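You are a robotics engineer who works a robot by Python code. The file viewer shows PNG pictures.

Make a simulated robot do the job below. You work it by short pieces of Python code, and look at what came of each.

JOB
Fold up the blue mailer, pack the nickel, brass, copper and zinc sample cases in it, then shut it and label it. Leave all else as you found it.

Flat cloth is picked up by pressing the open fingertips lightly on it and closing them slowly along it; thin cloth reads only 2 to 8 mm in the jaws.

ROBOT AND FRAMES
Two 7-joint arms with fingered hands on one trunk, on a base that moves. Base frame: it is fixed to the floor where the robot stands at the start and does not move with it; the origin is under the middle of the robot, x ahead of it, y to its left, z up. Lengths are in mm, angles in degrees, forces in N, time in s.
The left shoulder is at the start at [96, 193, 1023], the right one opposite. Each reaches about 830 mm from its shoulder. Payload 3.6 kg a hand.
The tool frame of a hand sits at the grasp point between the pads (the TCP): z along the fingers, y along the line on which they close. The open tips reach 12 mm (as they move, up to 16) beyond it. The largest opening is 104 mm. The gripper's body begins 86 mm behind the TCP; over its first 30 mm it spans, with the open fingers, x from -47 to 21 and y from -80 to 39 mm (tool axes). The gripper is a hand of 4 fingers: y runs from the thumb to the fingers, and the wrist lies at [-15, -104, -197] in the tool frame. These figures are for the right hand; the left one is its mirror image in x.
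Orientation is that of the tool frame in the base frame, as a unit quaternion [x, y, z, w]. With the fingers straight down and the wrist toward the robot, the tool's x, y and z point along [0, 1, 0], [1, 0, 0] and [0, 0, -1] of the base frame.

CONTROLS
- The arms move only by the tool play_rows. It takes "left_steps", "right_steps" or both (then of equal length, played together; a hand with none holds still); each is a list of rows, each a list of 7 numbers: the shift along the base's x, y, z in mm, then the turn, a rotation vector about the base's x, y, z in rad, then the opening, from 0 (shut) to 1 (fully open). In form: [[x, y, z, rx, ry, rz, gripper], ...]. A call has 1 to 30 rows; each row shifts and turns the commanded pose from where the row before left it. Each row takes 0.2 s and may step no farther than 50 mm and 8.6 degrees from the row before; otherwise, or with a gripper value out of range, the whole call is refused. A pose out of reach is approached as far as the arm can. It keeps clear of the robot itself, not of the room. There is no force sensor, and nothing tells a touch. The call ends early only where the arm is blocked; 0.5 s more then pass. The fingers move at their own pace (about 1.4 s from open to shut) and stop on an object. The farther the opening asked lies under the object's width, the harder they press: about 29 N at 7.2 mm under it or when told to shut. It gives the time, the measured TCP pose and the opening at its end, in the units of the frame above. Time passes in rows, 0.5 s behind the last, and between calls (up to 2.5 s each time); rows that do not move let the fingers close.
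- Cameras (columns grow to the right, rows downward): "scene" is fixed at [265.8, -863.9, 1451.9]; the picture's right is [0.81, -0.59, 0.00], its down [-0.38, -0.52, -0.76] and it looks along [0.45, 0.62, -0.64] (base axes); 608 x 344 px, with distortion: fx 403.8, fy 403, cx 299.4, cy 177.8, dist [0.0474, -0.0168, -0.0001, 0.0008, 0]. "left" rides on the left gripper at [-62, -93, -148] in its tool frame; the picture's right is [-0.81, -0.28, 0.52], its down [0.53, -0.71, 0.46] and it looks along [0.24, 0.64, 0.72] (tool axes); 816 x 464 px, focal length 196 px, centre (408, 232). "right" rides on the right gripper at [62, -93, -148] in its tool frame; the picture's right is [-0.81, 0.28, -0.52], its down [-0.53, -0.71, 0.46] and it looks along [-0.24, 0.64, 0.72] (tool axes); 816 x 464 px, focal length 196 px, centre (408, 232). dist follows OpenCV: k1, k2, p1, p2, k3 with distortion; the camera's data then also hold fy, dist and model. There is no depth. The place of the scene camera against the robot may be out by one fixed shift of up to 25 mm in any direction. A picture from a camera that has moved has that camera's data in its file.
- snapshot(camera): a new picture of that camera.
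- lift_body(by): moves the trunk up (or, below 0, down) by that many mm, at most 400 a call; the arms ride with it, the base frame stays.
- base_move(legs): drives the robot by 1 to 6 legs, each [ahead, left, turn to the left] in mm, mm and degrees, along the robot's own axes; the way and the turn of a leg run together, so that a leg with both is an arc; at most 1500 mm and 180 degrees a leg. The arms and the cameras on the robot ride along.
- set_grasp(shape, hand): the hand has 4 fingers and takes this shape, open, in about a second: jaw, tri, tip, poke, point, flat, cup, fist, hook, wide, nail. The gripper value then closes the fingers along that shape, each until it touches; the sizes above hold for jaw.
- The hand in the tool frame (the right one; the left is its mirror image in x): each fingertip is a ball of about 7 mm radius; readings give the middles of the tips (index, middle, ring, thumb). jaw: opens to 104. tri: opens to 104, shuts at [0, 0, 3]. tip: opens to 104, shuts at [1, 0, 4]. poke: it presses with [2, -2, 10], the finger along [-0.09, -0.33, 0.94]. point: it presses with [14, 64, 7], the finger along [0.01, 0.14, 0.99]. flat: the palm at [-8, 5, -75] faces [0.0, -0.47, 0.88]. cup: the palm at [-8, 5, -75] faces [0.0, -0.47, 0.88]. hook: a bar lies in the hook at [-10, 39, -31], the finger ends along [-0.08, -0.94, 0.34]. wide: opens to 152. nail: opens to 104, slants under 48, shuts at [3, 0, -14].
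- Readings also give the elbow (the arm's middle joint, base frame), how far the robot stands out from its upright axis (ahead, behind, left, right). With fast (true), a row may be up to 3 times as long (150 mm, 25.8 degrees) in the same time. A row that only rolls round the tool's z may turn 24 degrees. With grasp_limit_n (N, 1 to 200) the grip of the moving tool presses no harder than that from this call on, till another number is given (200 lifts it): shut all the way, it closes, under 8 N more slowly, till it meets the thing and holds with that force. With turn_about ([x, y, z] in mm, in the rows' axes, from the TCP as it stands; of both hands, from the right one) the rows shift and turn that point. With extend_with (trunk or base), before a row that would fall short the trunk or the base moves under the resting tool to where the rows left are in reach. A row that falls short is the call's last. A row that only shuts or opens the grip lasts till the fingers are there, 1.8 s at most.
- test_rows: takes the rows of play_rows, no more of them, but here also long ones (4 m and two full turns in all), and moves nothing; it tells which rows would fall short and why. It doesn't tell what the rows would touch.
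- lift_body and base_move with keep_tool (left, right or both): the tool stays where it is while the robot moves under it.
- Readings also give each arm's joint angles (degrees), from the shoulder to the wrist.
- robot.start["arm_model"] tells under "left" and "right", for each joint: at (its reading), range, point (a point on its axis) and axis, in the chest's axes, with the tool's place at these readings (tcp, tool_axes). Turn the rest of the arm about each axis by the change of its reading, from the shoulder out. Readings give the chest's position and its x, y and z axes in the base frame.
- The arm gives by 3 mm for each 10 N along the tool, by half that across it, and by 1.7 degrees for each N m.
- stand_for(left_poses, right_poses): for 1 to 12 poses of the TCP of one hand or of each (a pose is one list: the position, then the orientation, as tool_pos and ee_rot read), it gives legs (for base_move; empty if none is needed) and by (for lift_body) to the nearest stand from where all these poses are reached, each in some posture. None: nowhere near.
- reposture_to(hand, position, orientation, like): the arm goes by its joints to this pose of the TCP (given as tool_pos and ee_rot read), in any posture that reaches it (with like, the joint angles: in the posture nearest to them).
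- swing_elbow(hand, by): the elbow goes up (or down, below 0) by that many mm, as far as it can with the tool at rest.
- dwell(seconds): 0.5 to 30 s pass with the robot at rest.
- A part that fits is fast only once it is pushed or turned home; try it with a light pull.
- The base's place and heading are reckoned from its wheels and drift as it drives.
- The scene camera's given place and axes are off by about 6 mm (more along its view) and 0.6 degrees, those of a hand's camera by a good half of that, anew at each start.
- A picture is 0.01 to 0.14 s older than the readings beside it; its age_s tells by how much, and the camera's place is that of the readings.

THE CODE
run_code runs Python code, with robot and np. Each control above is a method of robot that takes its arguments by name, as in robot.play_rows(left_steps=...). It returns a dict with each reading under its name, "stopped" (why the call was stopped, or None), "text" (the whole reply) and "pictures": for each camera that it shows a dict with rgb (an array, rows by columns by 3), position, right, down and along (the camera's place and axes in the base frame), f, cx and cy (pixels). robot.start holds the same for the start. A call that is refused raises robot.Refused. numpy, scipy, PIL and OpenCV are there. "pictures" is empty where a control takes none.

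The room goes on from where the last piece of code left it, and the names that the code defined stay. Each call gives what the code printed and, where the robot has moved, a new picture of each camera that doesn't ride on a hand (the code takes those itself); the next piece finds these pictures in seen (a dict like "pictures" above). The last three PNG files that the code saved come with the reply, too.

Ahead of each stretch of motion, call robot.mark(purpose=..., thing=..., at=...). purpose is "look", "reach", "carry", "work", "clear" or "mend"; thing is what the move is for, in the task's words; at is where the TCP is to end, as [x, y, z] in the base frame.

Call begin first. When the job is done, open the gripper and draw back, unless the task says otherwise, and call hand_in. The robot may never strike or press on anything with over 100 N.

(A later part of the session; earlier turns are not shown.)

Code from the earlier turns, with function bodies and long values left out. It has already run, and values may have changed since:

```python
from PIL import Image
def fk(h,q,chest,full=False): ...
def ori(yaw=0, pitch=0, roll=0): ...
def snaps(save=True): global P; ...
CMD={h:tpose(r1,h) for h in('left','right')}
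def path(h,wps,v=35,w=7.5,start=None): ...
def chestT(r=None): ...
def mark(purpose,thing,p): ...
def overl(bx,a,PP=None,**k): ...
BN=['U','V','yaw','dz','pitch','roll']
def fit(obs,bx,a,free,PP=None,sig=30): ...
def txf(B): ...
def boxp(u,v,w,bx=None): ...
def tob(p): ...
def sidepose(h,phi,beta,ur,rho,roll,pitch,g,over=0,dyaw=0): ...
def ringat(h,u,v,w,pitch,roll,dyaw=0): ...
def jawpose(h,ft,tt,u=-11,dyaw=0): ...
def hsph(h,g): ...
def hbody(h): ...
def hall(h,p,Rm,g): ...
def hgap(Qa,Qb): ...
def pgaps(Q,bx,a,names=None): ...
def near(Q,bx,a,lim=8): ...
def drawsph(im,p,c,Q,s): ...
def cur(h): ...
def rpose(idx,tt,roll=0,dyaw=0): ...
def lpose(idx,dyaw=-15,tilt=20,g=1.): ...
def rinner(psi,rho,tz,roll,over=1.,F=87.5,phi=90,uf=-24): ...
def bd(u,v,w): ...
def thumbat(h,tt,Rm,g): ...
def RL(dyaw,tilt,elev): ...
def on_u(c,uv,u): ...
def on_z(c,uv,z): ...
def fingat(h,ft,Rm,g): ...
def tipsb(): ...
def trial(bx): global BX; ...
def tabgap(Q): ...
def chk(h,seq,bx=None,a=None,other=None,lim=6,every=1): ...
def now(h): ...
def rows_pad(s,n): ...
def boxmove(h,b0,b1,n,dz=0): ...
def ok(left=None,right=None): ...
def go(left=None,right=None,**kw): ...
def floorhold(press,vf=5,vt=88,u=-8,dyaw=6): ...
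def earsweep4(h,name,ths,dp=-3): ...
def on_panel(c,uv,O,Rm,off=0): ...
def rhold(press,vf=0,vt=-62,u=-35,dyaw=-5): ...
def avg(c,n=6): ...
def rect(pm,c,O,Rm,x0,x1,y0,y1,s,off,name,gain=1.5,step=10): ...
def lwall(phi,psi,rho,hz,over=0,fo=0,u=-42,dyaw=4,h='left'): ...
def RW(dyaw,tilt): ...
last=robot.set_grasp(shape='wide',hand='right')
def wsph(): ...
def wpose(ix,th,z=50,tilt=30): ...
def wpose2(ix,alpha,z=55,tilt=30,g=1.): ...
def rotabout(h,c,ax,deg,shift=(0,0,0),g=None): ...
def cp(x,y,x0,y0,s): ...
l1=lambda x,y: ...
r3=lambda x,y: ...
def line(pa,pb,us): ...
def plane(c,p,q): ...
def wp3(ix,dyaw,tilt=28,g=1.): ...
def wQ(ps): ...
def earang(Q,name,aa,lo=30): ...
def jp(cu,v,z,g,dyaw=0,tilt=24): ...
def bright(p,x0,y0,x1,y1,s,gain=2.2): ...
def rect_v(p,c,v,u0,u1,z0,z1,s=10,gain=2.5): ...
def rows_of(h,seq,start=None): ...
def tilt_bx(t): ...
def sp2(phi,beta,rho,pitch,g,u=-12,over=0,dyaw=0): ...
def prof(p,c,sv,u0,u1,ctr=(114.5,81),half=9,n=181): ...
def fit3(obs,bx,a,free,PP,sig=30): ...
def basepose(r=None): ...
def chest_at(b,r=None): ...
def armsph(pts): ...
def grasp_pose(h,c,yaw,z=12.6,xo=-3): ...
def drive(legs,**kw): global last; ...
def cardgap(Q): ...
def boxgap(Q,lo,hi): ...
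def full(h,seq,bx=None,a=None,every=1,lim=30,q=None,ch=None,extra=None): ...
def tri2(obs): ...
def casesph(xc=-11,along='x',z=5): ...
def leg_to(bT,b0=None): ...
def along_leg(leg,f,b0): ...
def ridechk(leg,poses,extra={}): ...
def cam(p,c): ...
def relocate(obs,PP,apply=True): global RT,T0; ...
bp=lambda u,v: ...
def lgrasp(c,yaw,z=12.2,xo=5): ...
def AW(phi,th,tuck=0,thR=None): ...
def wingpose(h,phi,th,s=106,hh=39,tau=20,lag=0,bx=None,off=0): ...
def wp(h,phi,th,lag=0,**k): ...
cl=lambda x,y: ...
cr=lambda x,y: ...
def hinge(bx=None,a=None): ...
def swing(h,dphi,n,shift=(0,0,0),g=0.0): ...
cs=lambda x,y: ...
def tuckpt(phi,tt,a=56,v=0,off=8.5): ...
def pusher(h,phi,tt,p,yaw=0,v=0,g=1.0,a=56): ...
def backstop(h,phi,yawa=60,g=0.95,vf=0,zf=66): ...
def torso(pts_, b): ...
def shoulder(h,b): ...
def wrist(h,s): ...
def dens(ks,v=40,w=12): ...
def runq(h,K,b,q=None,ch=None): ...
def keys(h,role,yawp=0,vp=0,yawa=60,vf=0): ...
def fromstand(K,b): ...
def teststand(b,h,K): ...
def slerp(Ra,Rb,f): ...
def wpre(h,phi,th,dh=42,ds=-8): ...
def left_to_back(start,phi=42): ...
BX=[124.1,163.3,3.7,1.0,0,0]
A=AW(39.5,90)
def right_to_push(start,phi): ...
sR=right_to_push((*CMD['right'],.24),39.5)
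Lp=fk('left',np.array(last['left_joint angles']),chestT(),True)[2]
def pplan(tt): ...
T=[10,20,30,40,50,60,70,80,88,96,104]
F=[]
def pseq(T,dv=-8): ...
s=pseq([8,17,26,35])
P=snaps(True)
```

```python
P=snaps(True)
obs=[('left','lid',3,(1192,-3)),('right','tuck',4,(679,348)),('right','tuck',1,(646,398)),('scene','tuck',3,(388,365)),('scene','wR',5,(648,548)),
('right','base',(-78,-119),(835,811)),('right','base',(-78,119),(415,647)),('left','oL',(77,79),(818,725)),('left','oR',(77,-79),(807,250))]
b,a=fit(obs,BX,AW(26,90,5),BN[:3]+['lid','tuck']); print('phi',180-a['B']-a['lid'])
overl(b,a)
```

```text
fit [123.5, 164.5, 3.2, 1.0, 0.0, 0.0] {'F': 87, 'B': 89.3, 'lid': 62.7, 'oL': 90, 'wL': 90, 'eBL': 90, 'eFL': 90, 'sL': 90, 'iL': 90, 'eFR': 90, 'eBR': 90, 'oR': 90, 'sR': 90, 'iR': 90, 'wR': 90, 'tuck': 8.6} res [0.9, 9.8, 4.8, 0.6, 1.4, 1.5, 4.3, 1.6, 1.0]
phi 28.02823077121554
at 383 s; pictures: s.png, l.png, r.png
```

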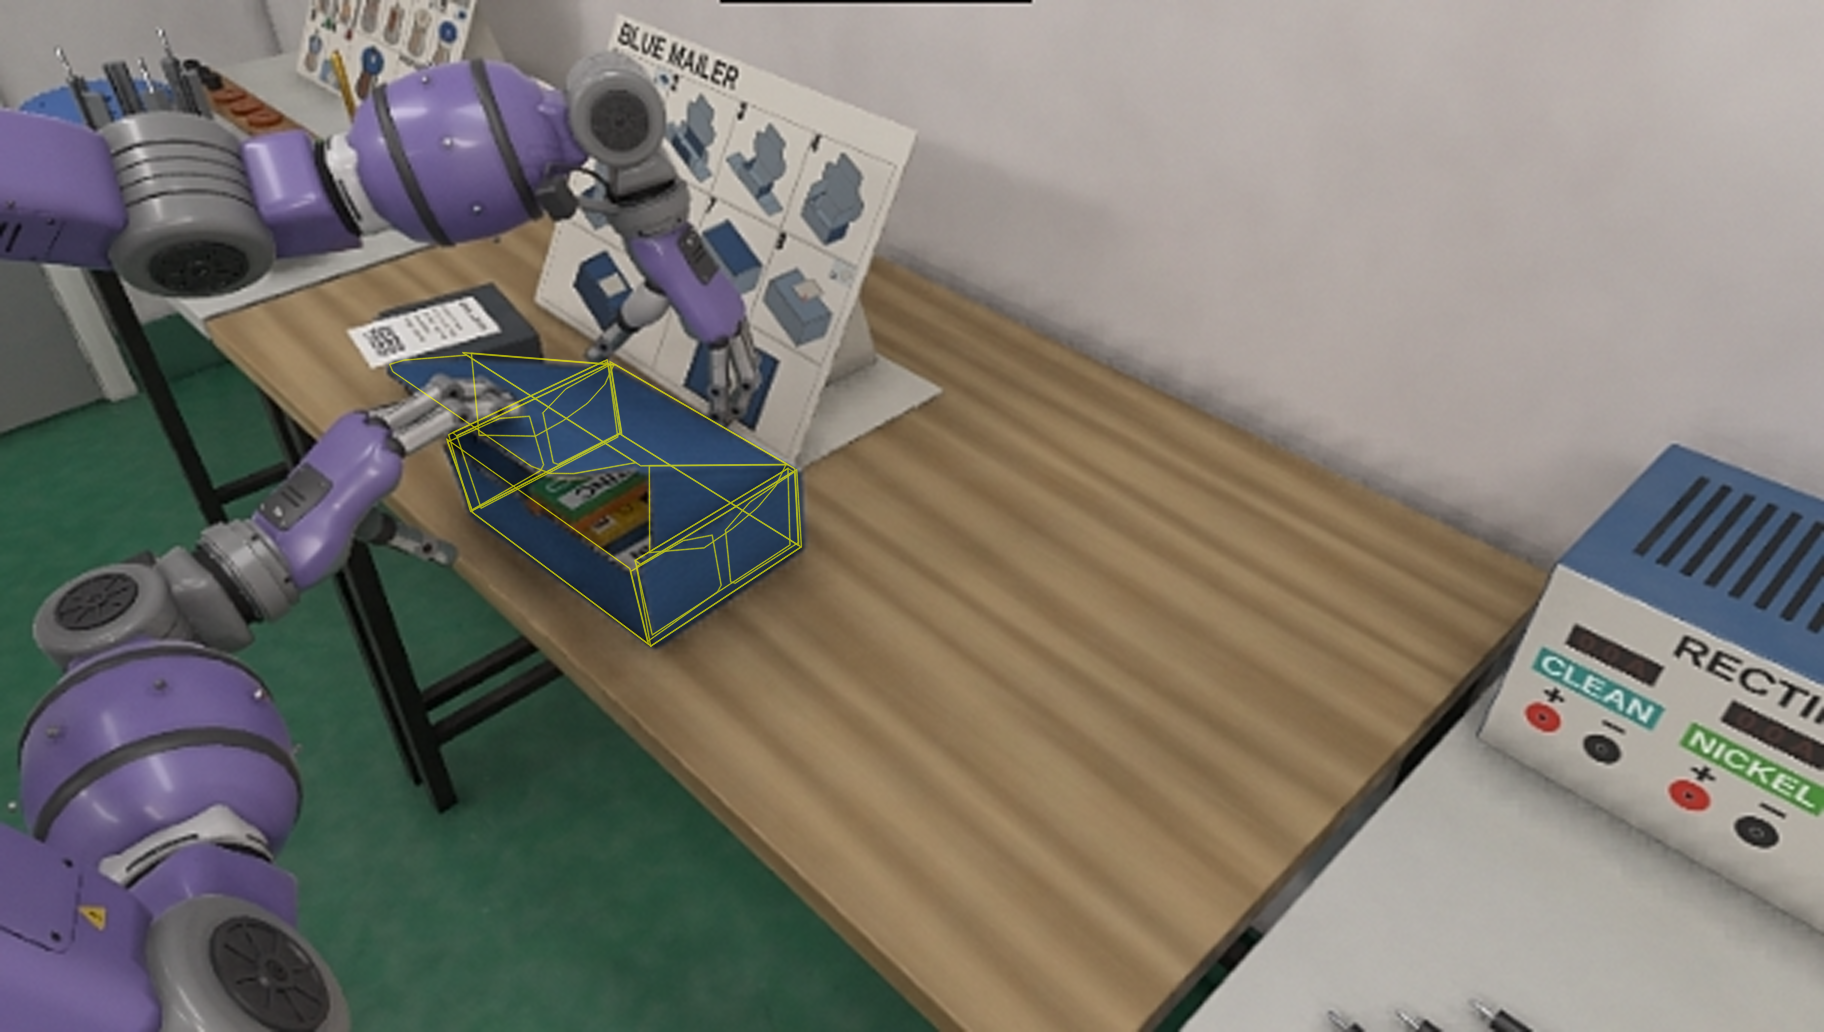

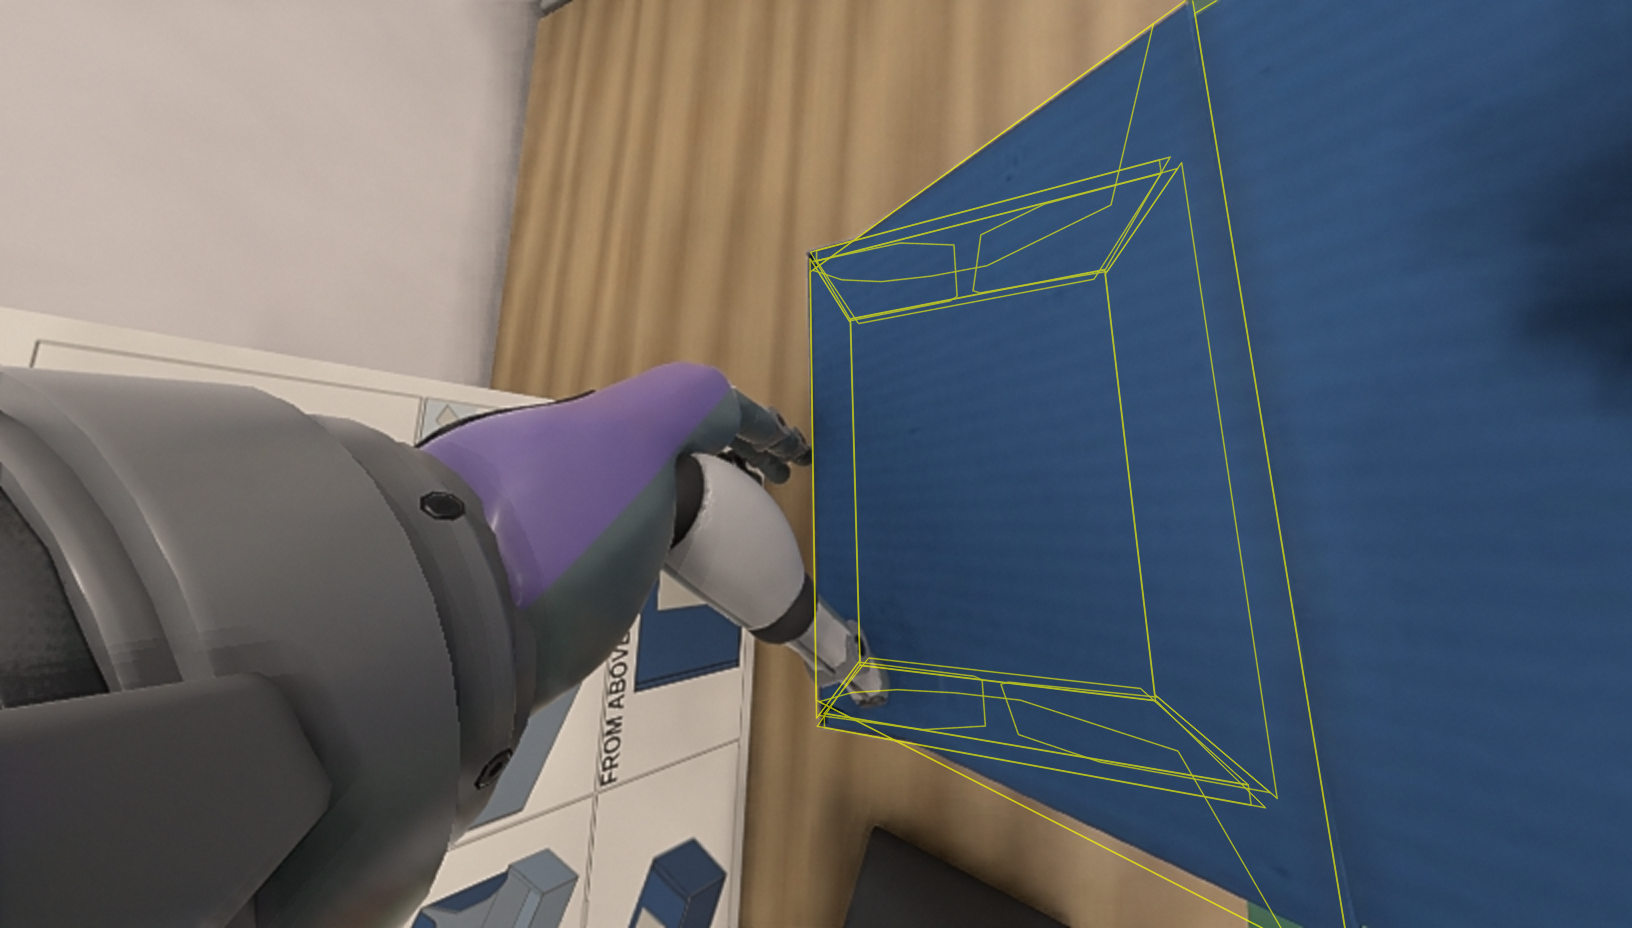

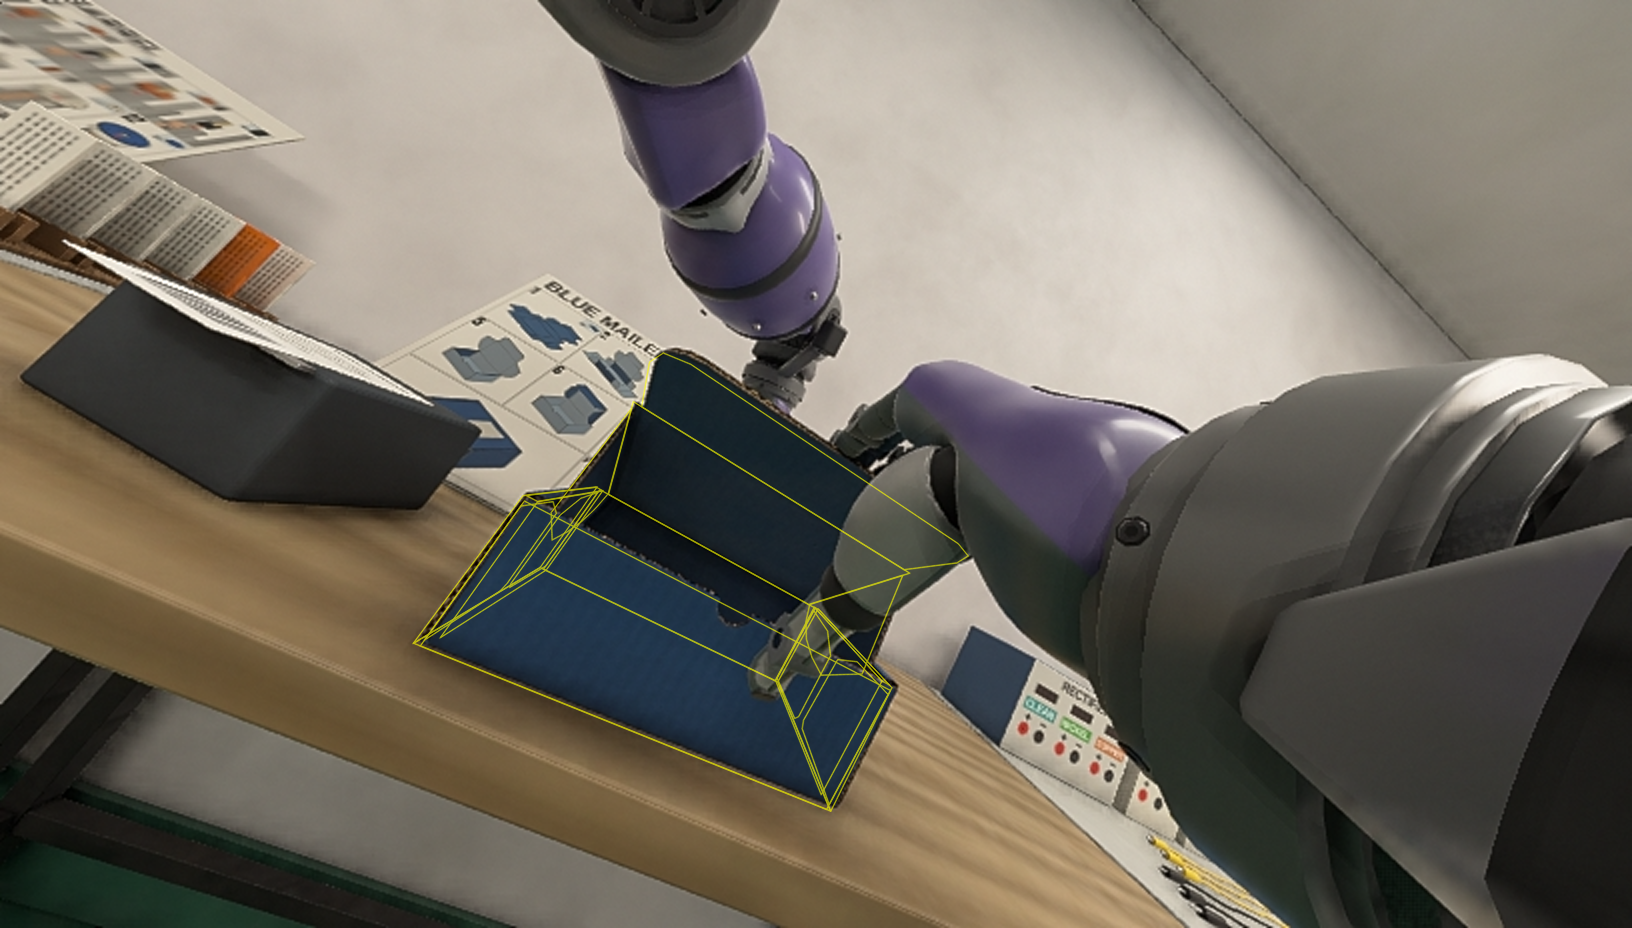

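```python
BX=[123.8,163.8,3.4,1.0,0,0]
def pin(phi,tt,pp,g=0,a=50,v=-8):
    c,Rm=tuckpt(phi,tt,a,v,off=0); Rt=ori(BX[2],pp)
    return c-Rt@[-2.5,51.5*g,3.5],Rt,g
CL=[pin(np.interp(i,[0,7],[29,36]),np.interp(i,[0,7],[8,4]),58.5,1-i/7) for i in range(1,8)]
print(tob(CMD['right'][0]).round(),[tob(s[0]).round().tolist() for s in CL])
FO=[(36.5,11,66),(37,18,74),(37.5,25,82),(38,33,90),(38,42,96),(38,52,100),(38,62,103),(38,72,105),(38,80,106)]
F=[pin(*f) for f in FO]
for f,s in zip(FO,F):
    Q=hall('right',*s); print(f,'lag',90-f[0]+f[1]-f[2],tob(s[0]).round(),near(Q,BX,AW(f[0],90,f[1]),14),round(tabgap(Q)))
print(robot.test_rows(right_steps=rows_of('right',CL+F))['text'][:400])
q=full('right',CL[-1:]+F,a=AW(38,90,80),lim=0)
```

```text
[-127.   -7.  131.] [[-123.0, -6.0, 137.0], [-117.0, -5.0, 147.0], [-112.0, -6.0, 156.0], [-106.0, -6.0, 166.0], [-100.0, -6.0, 176.0], [-94.0, -5.0, 185.0], [-88.0, -6.0, 195.0]]
(36.5, 11, 66) lag -1.5 [-90.  -5. 191.] {'tuck': -1.1} 167
(37, 18, 74) lag -3 [-92.  -6. 186.] {'tuck': -1.2} 159
(37.5, 25, 82) lag -4.5 [-92.  -6. 181.] {'tuck': -1.3} 151
(38, 33, 90) lag -5 [-93.  -5. 175.] {'tuck': -1.3} 129
(38, 42, 96) lag -2 [-93.  -5. 167.] {'tuck': -1.1} 108
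(38, 52, 100) lag 4 [-91.  -5. 158.] {'tuck': -1.1} 92
(38, 62, 103) lag 11 [-88.  -5. 150.] {'tuck': -1.2} 78
(38, 72, 105) lag 19 [-84.  -6. 142.] {'tuck': -1.6} 66
(38, 80, 106) lag 26 [-80.  -5. 136.] {'tuck': -2.0} 57
every row is in reach
right fingertips at the last pose, as now bent (base frame): [[458.0, -124.0, 984.0], [458.0, -142.0, 994.0], [458.0, -159.0, 993.0], [485.0, -124.0, 878.0]]
   r 0 [36, 153, 195] [51, 17, -77, 117, -58, -69, 76] e 0 0 mg 27 el [-282, -143, 159] {}
   r 1 [34, 153, 191] [46, 17, -75, 112, -72, -63, 84] e 0 0 mg 32 el [-305, -138, 146] {}
   r 2 [33, 153, 186] [43, 16, -75, 106, -87, -62, 96] e 0 0 mg 38 el [-317, -132, 141] {}
   r 3 [32, 153, 181] [44, 15, -76, 98, -99, -66, 107] e 0 0 mg 38 el [-313, -127, 140] {}
   r 4 [32, 153, 175] [46, 13, -80, 88, -108, -73, 116] e 0 0 mg 36 el [-300, -119, 144] {}
   r 5 [32, 153, 167] [48, 11, -83, 79, -112, -80, 123] e 0 0 mg 34 el [-287, -107, 147] {}
   r 6 [33, 153, 158] [50, 8, -85, 71, -115, -86, 127] e 0 0 mg 29 el [-278, -94, 149] {}
   r 7 [36, 153, 150] [51, 5, -86, 64, -116, -91, 131] e 0 0 mg 24 el [-271, -79, 150] {'hand-tuck': -2.4}
   r 8 [40, 153, 142] [51, 2, -86, 56, -117, -94, 135] e 0 0 mg 21 el [-265, -64, 152] {'hand-tuck': -8.5}
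   r 9 [44, 154, 136] [52, 0, -87, 51, -117, -96, 138] e 0 0 mg 19 el [-261, -51, 154] {'hand-tuck': -2.0}
at 383 s; pictures: scene
```

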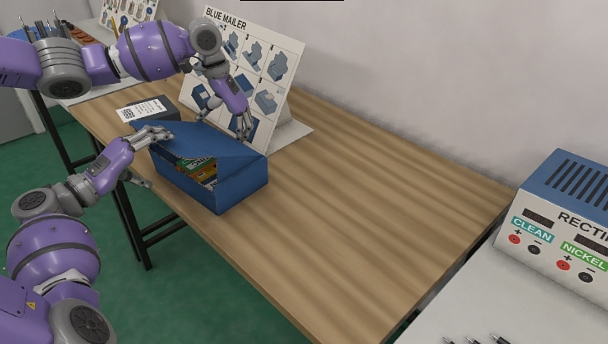

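```python
CL=[pin(np.interp(i,[0,3,7],[29,34,37]),np.interp(i,[0,7],[7,2]),np.interp(i,[0,7],[58.5,56]),1-i/7) for i in range(1,8)]
CL.append(CL[-1])
mark('reach','tuck flap of the blue mailer',CL[-1][0])
r=go(right=CL,grasp_limit_n=24)
print(last['right_fingertips'],last['left_fingertips'])
P=snaps(True); overl(BX,AW(37,90,2))
```

```text
left err [-2.5  1.  -0. ] w 97.9 [[87.5, -10.0, 65.3], [103.0, -1.4, 65.8], [120.4, 4.7, 68.9], [44.7, 82.3, 114.8]]
  right err [-1.3  0.2  1.4] w 34.3 [[-52.1, 1.0, 243.8], [-77.4, -16.6, 207.0], [-78.7, -34.0, 209.2], [-92.7, -5.3, 184.6]]
  t 385.6 None []
[[6.2, 54.8, 4.3], [-11.4, 10.1, 3.8], [-28.8, 11.2, 1.5], [0.0, -17.0, 3.5]] [[-7.1, 55.9, 4.5], [10.7, 55.6, 4.1], [28.9, 57.1, 0.0], [0.1, -57.0, 2.5]]
at 386 s; pictures: scene, s.png, l.png, r.png
```

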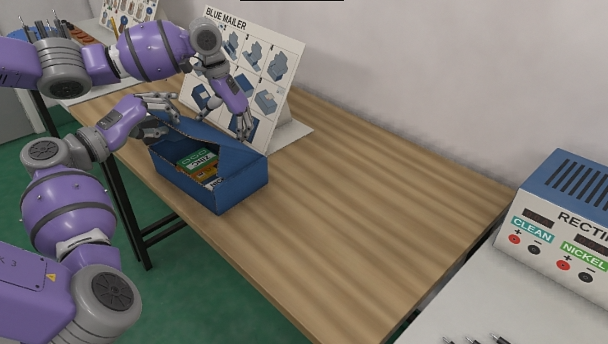

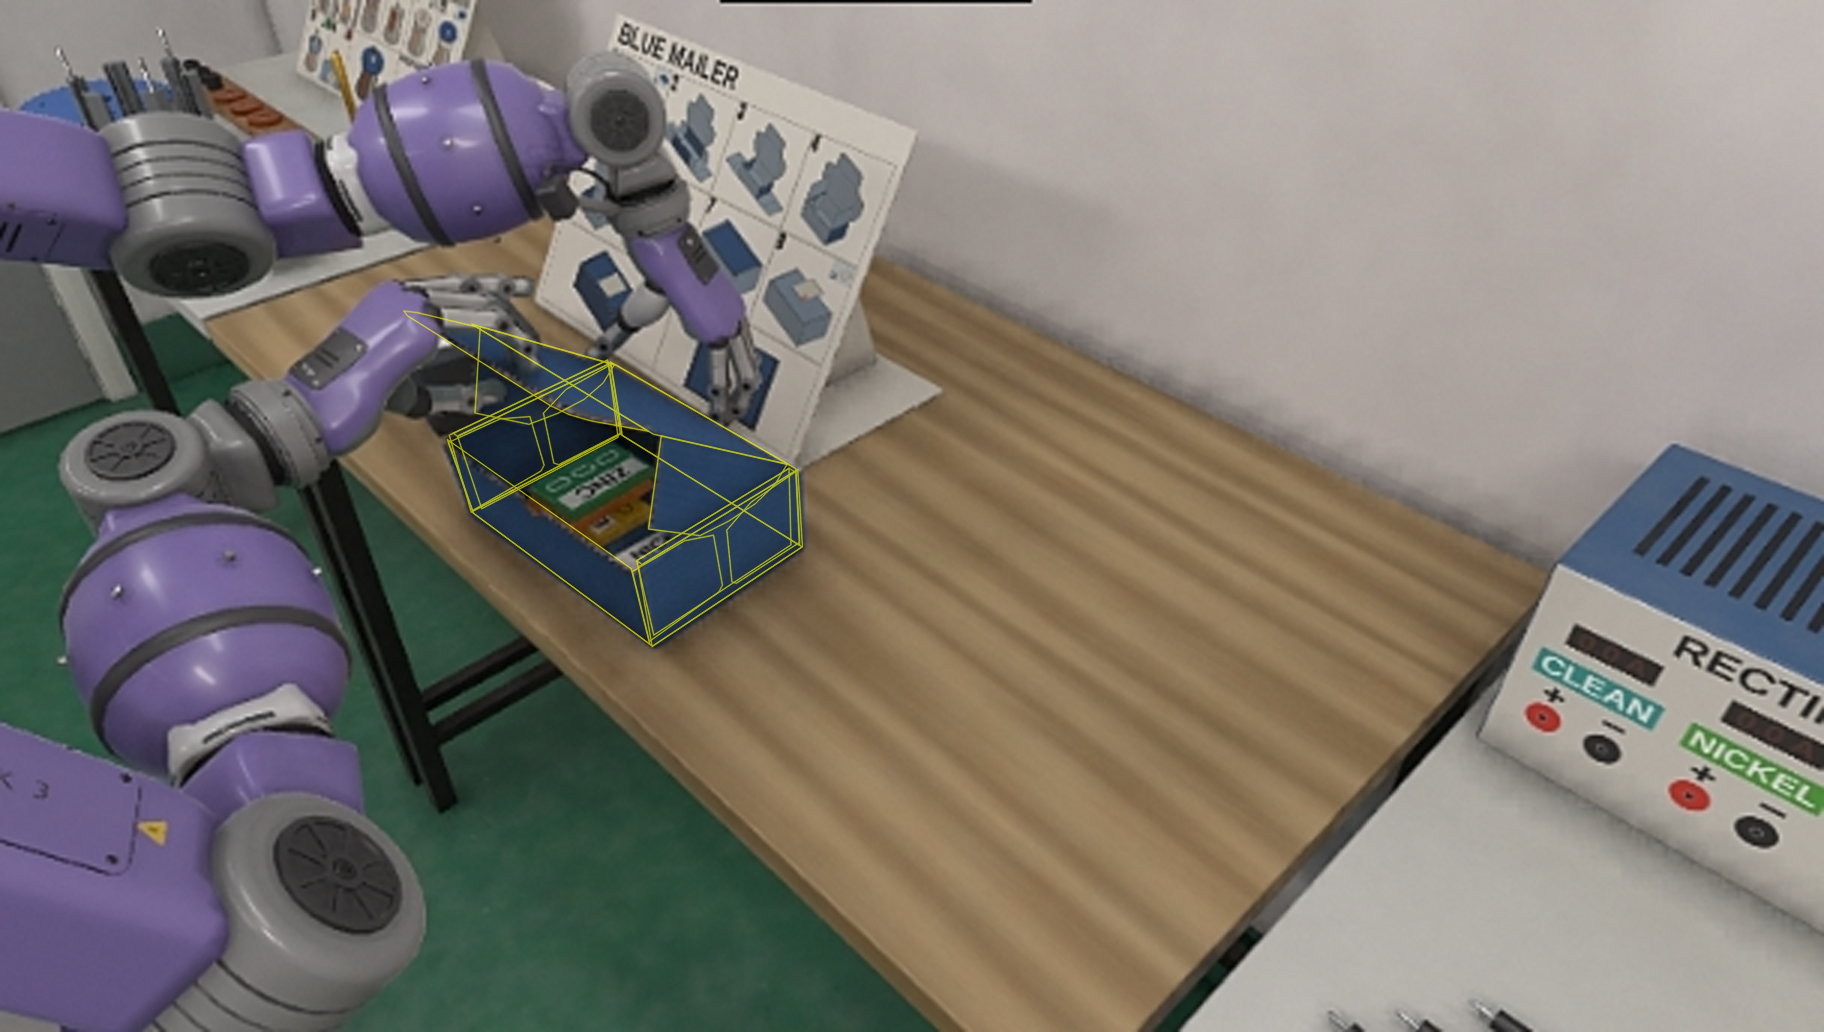

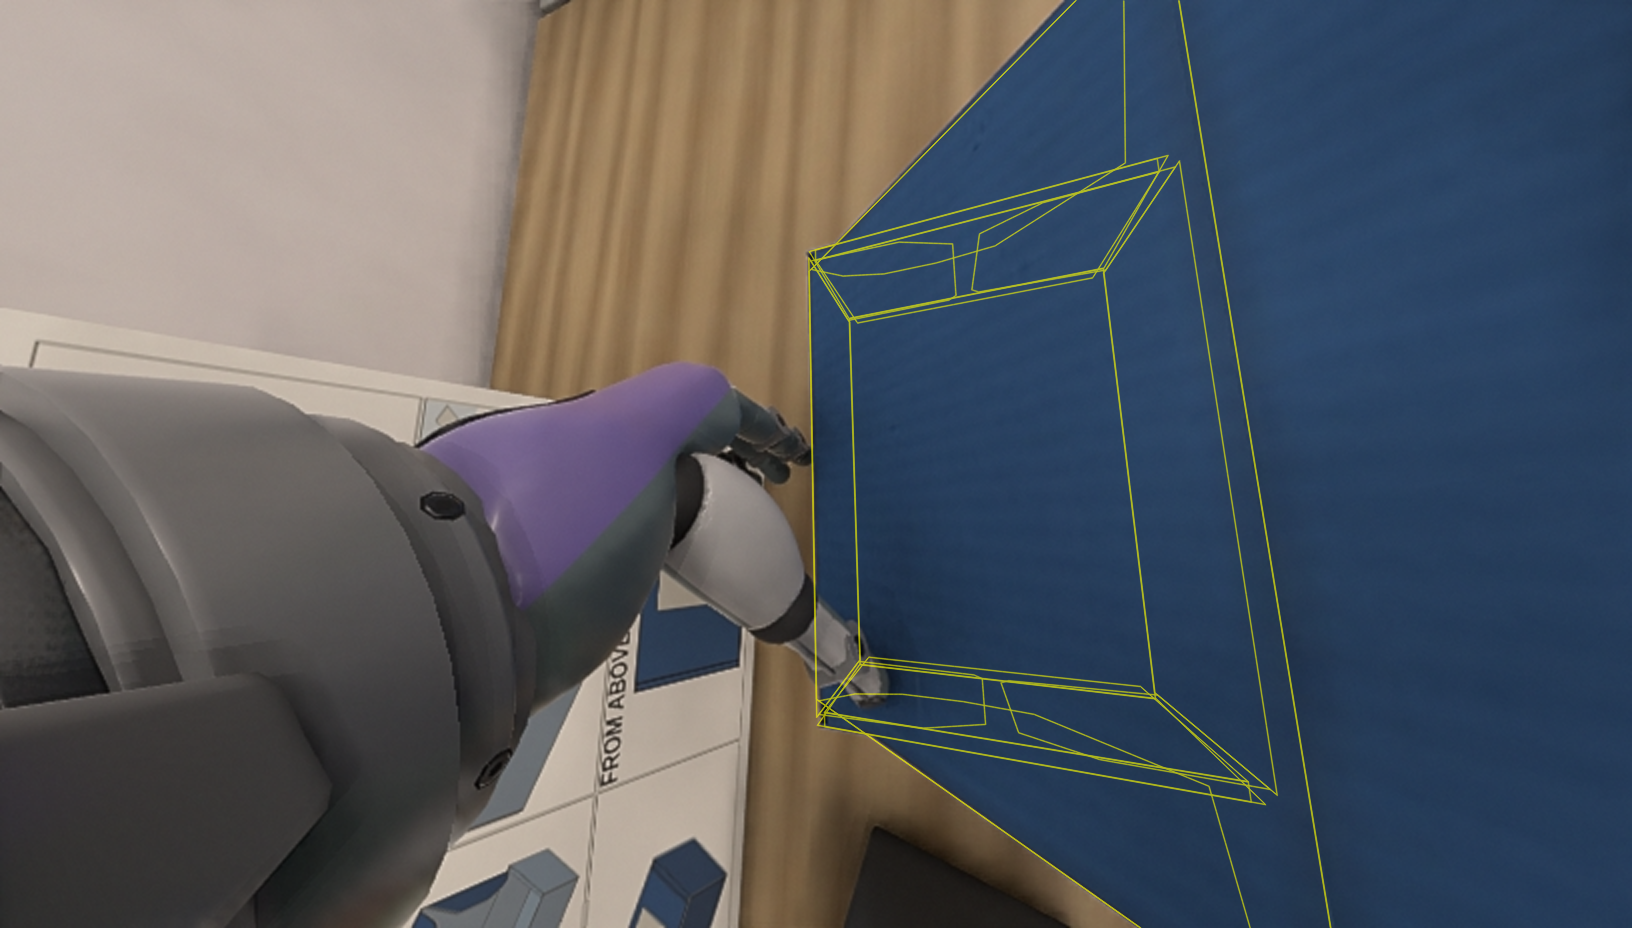

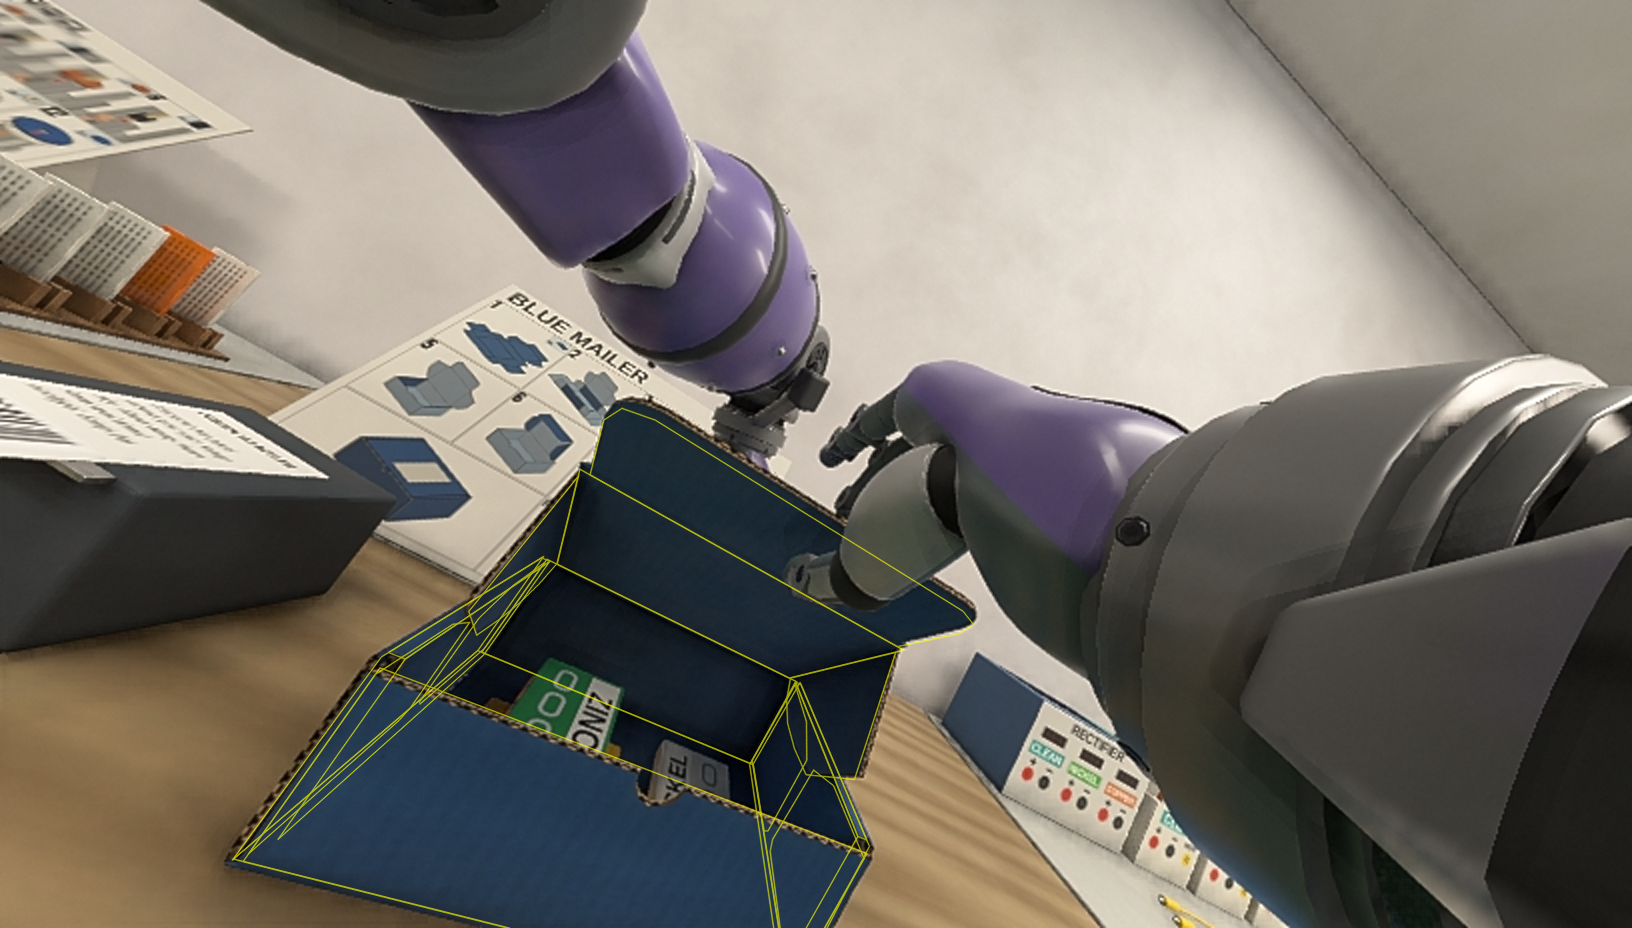

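```python
r=robot.snapshot(camera='right'); print(r['text'][:1200])
t=robot.test_rows(right_steps=[[0,0,0,0,0,0,0]]); print(t['text'])
Image.fromarray(r['pictures']['right']['rgb']).resize((1632,928),Image.LANCZOS).save('r.png')
```

```text
taken
every row is in reach
right fingertips at the last pose, as now bent (base frame): [[495.0, -116.0, 1041.0], [475.0, -138.0, 1006.0], [476.0, -155.0, 1007.0], [462.0, -129.0, 991.0]]
at 386 s; pictures: scene, r.png
```

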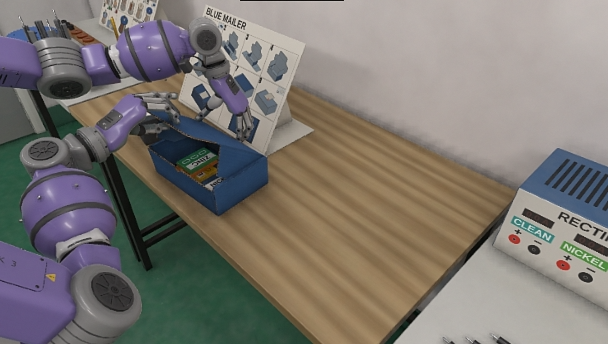

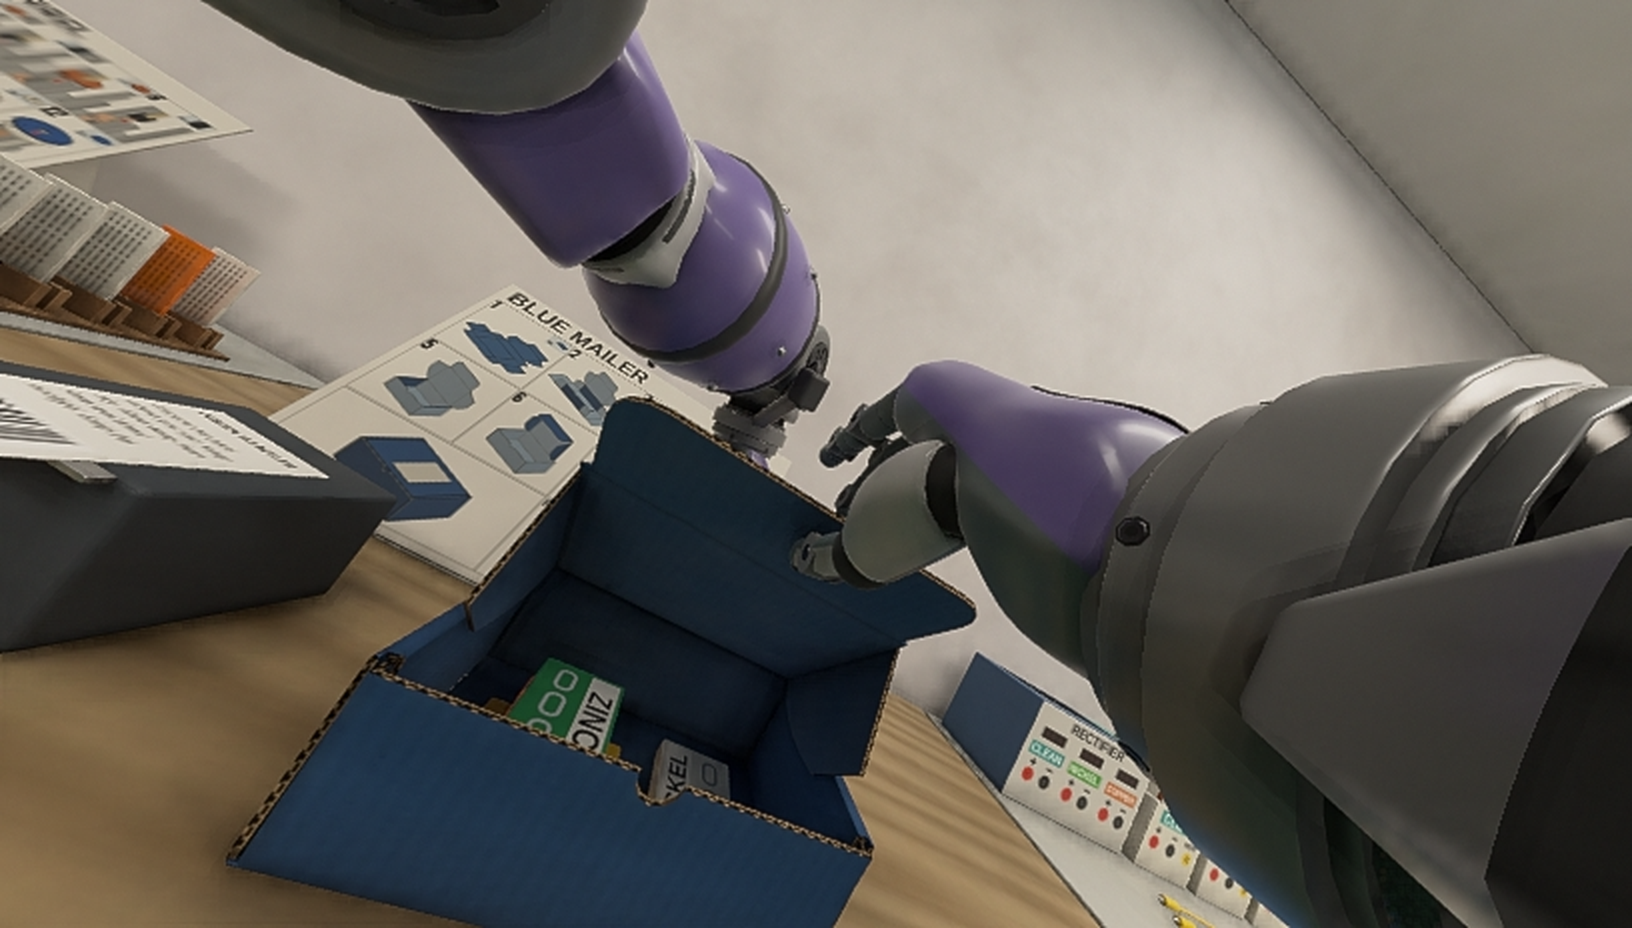

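```python
FO=[(37,9,64),(37,16,72),(37.5,24,80),(38,32,88),(38,41,95),(38,50,100)]
F=[pin(*f) for f in FO]
mark('work','tuck flap of the blue mailer',pin(38,80,106)[0])
r=go(right=F)
print(last['right_fingertips'],last['left_fingertips'],np.round(last['right_joint angles']))
P=snaps(True); overl(BX,AW(38,90,50))
```

```text
left err [-2.8  1.1  0.2] w 97.9 [[87.1, -10.0, 65.5], [102.7, -1.4, 66.1], [120.1, 4.7, 69.2], [44.5, 82.4, 115.0]]
  right err [-0.2  1.2  0.2] w 13.6 [[-93.6, 1.7, 194.3], [-89.4, -15.8, 172.8], [-93.0, -32.7, 173.0], [-88.3, -5.3, 155.1]]
  t 388.1 None []
[[5.9, 34.2, 4.6], [-11.5, 12.2, 4.8], [-28.4, 13.0, 1.3], [-1.0, -5.4, 2.6]] [[-7.1, 55.9, 4.5], [10.7, 55.6, 4.1], [28.9, 57.1, 0.0], [0.1, -57.0, 2.5]] [  56.    8.  -94.   72. -107.  -92.  125.]
at 388 s; pictures: scene, s.png, l.png, r.png
```

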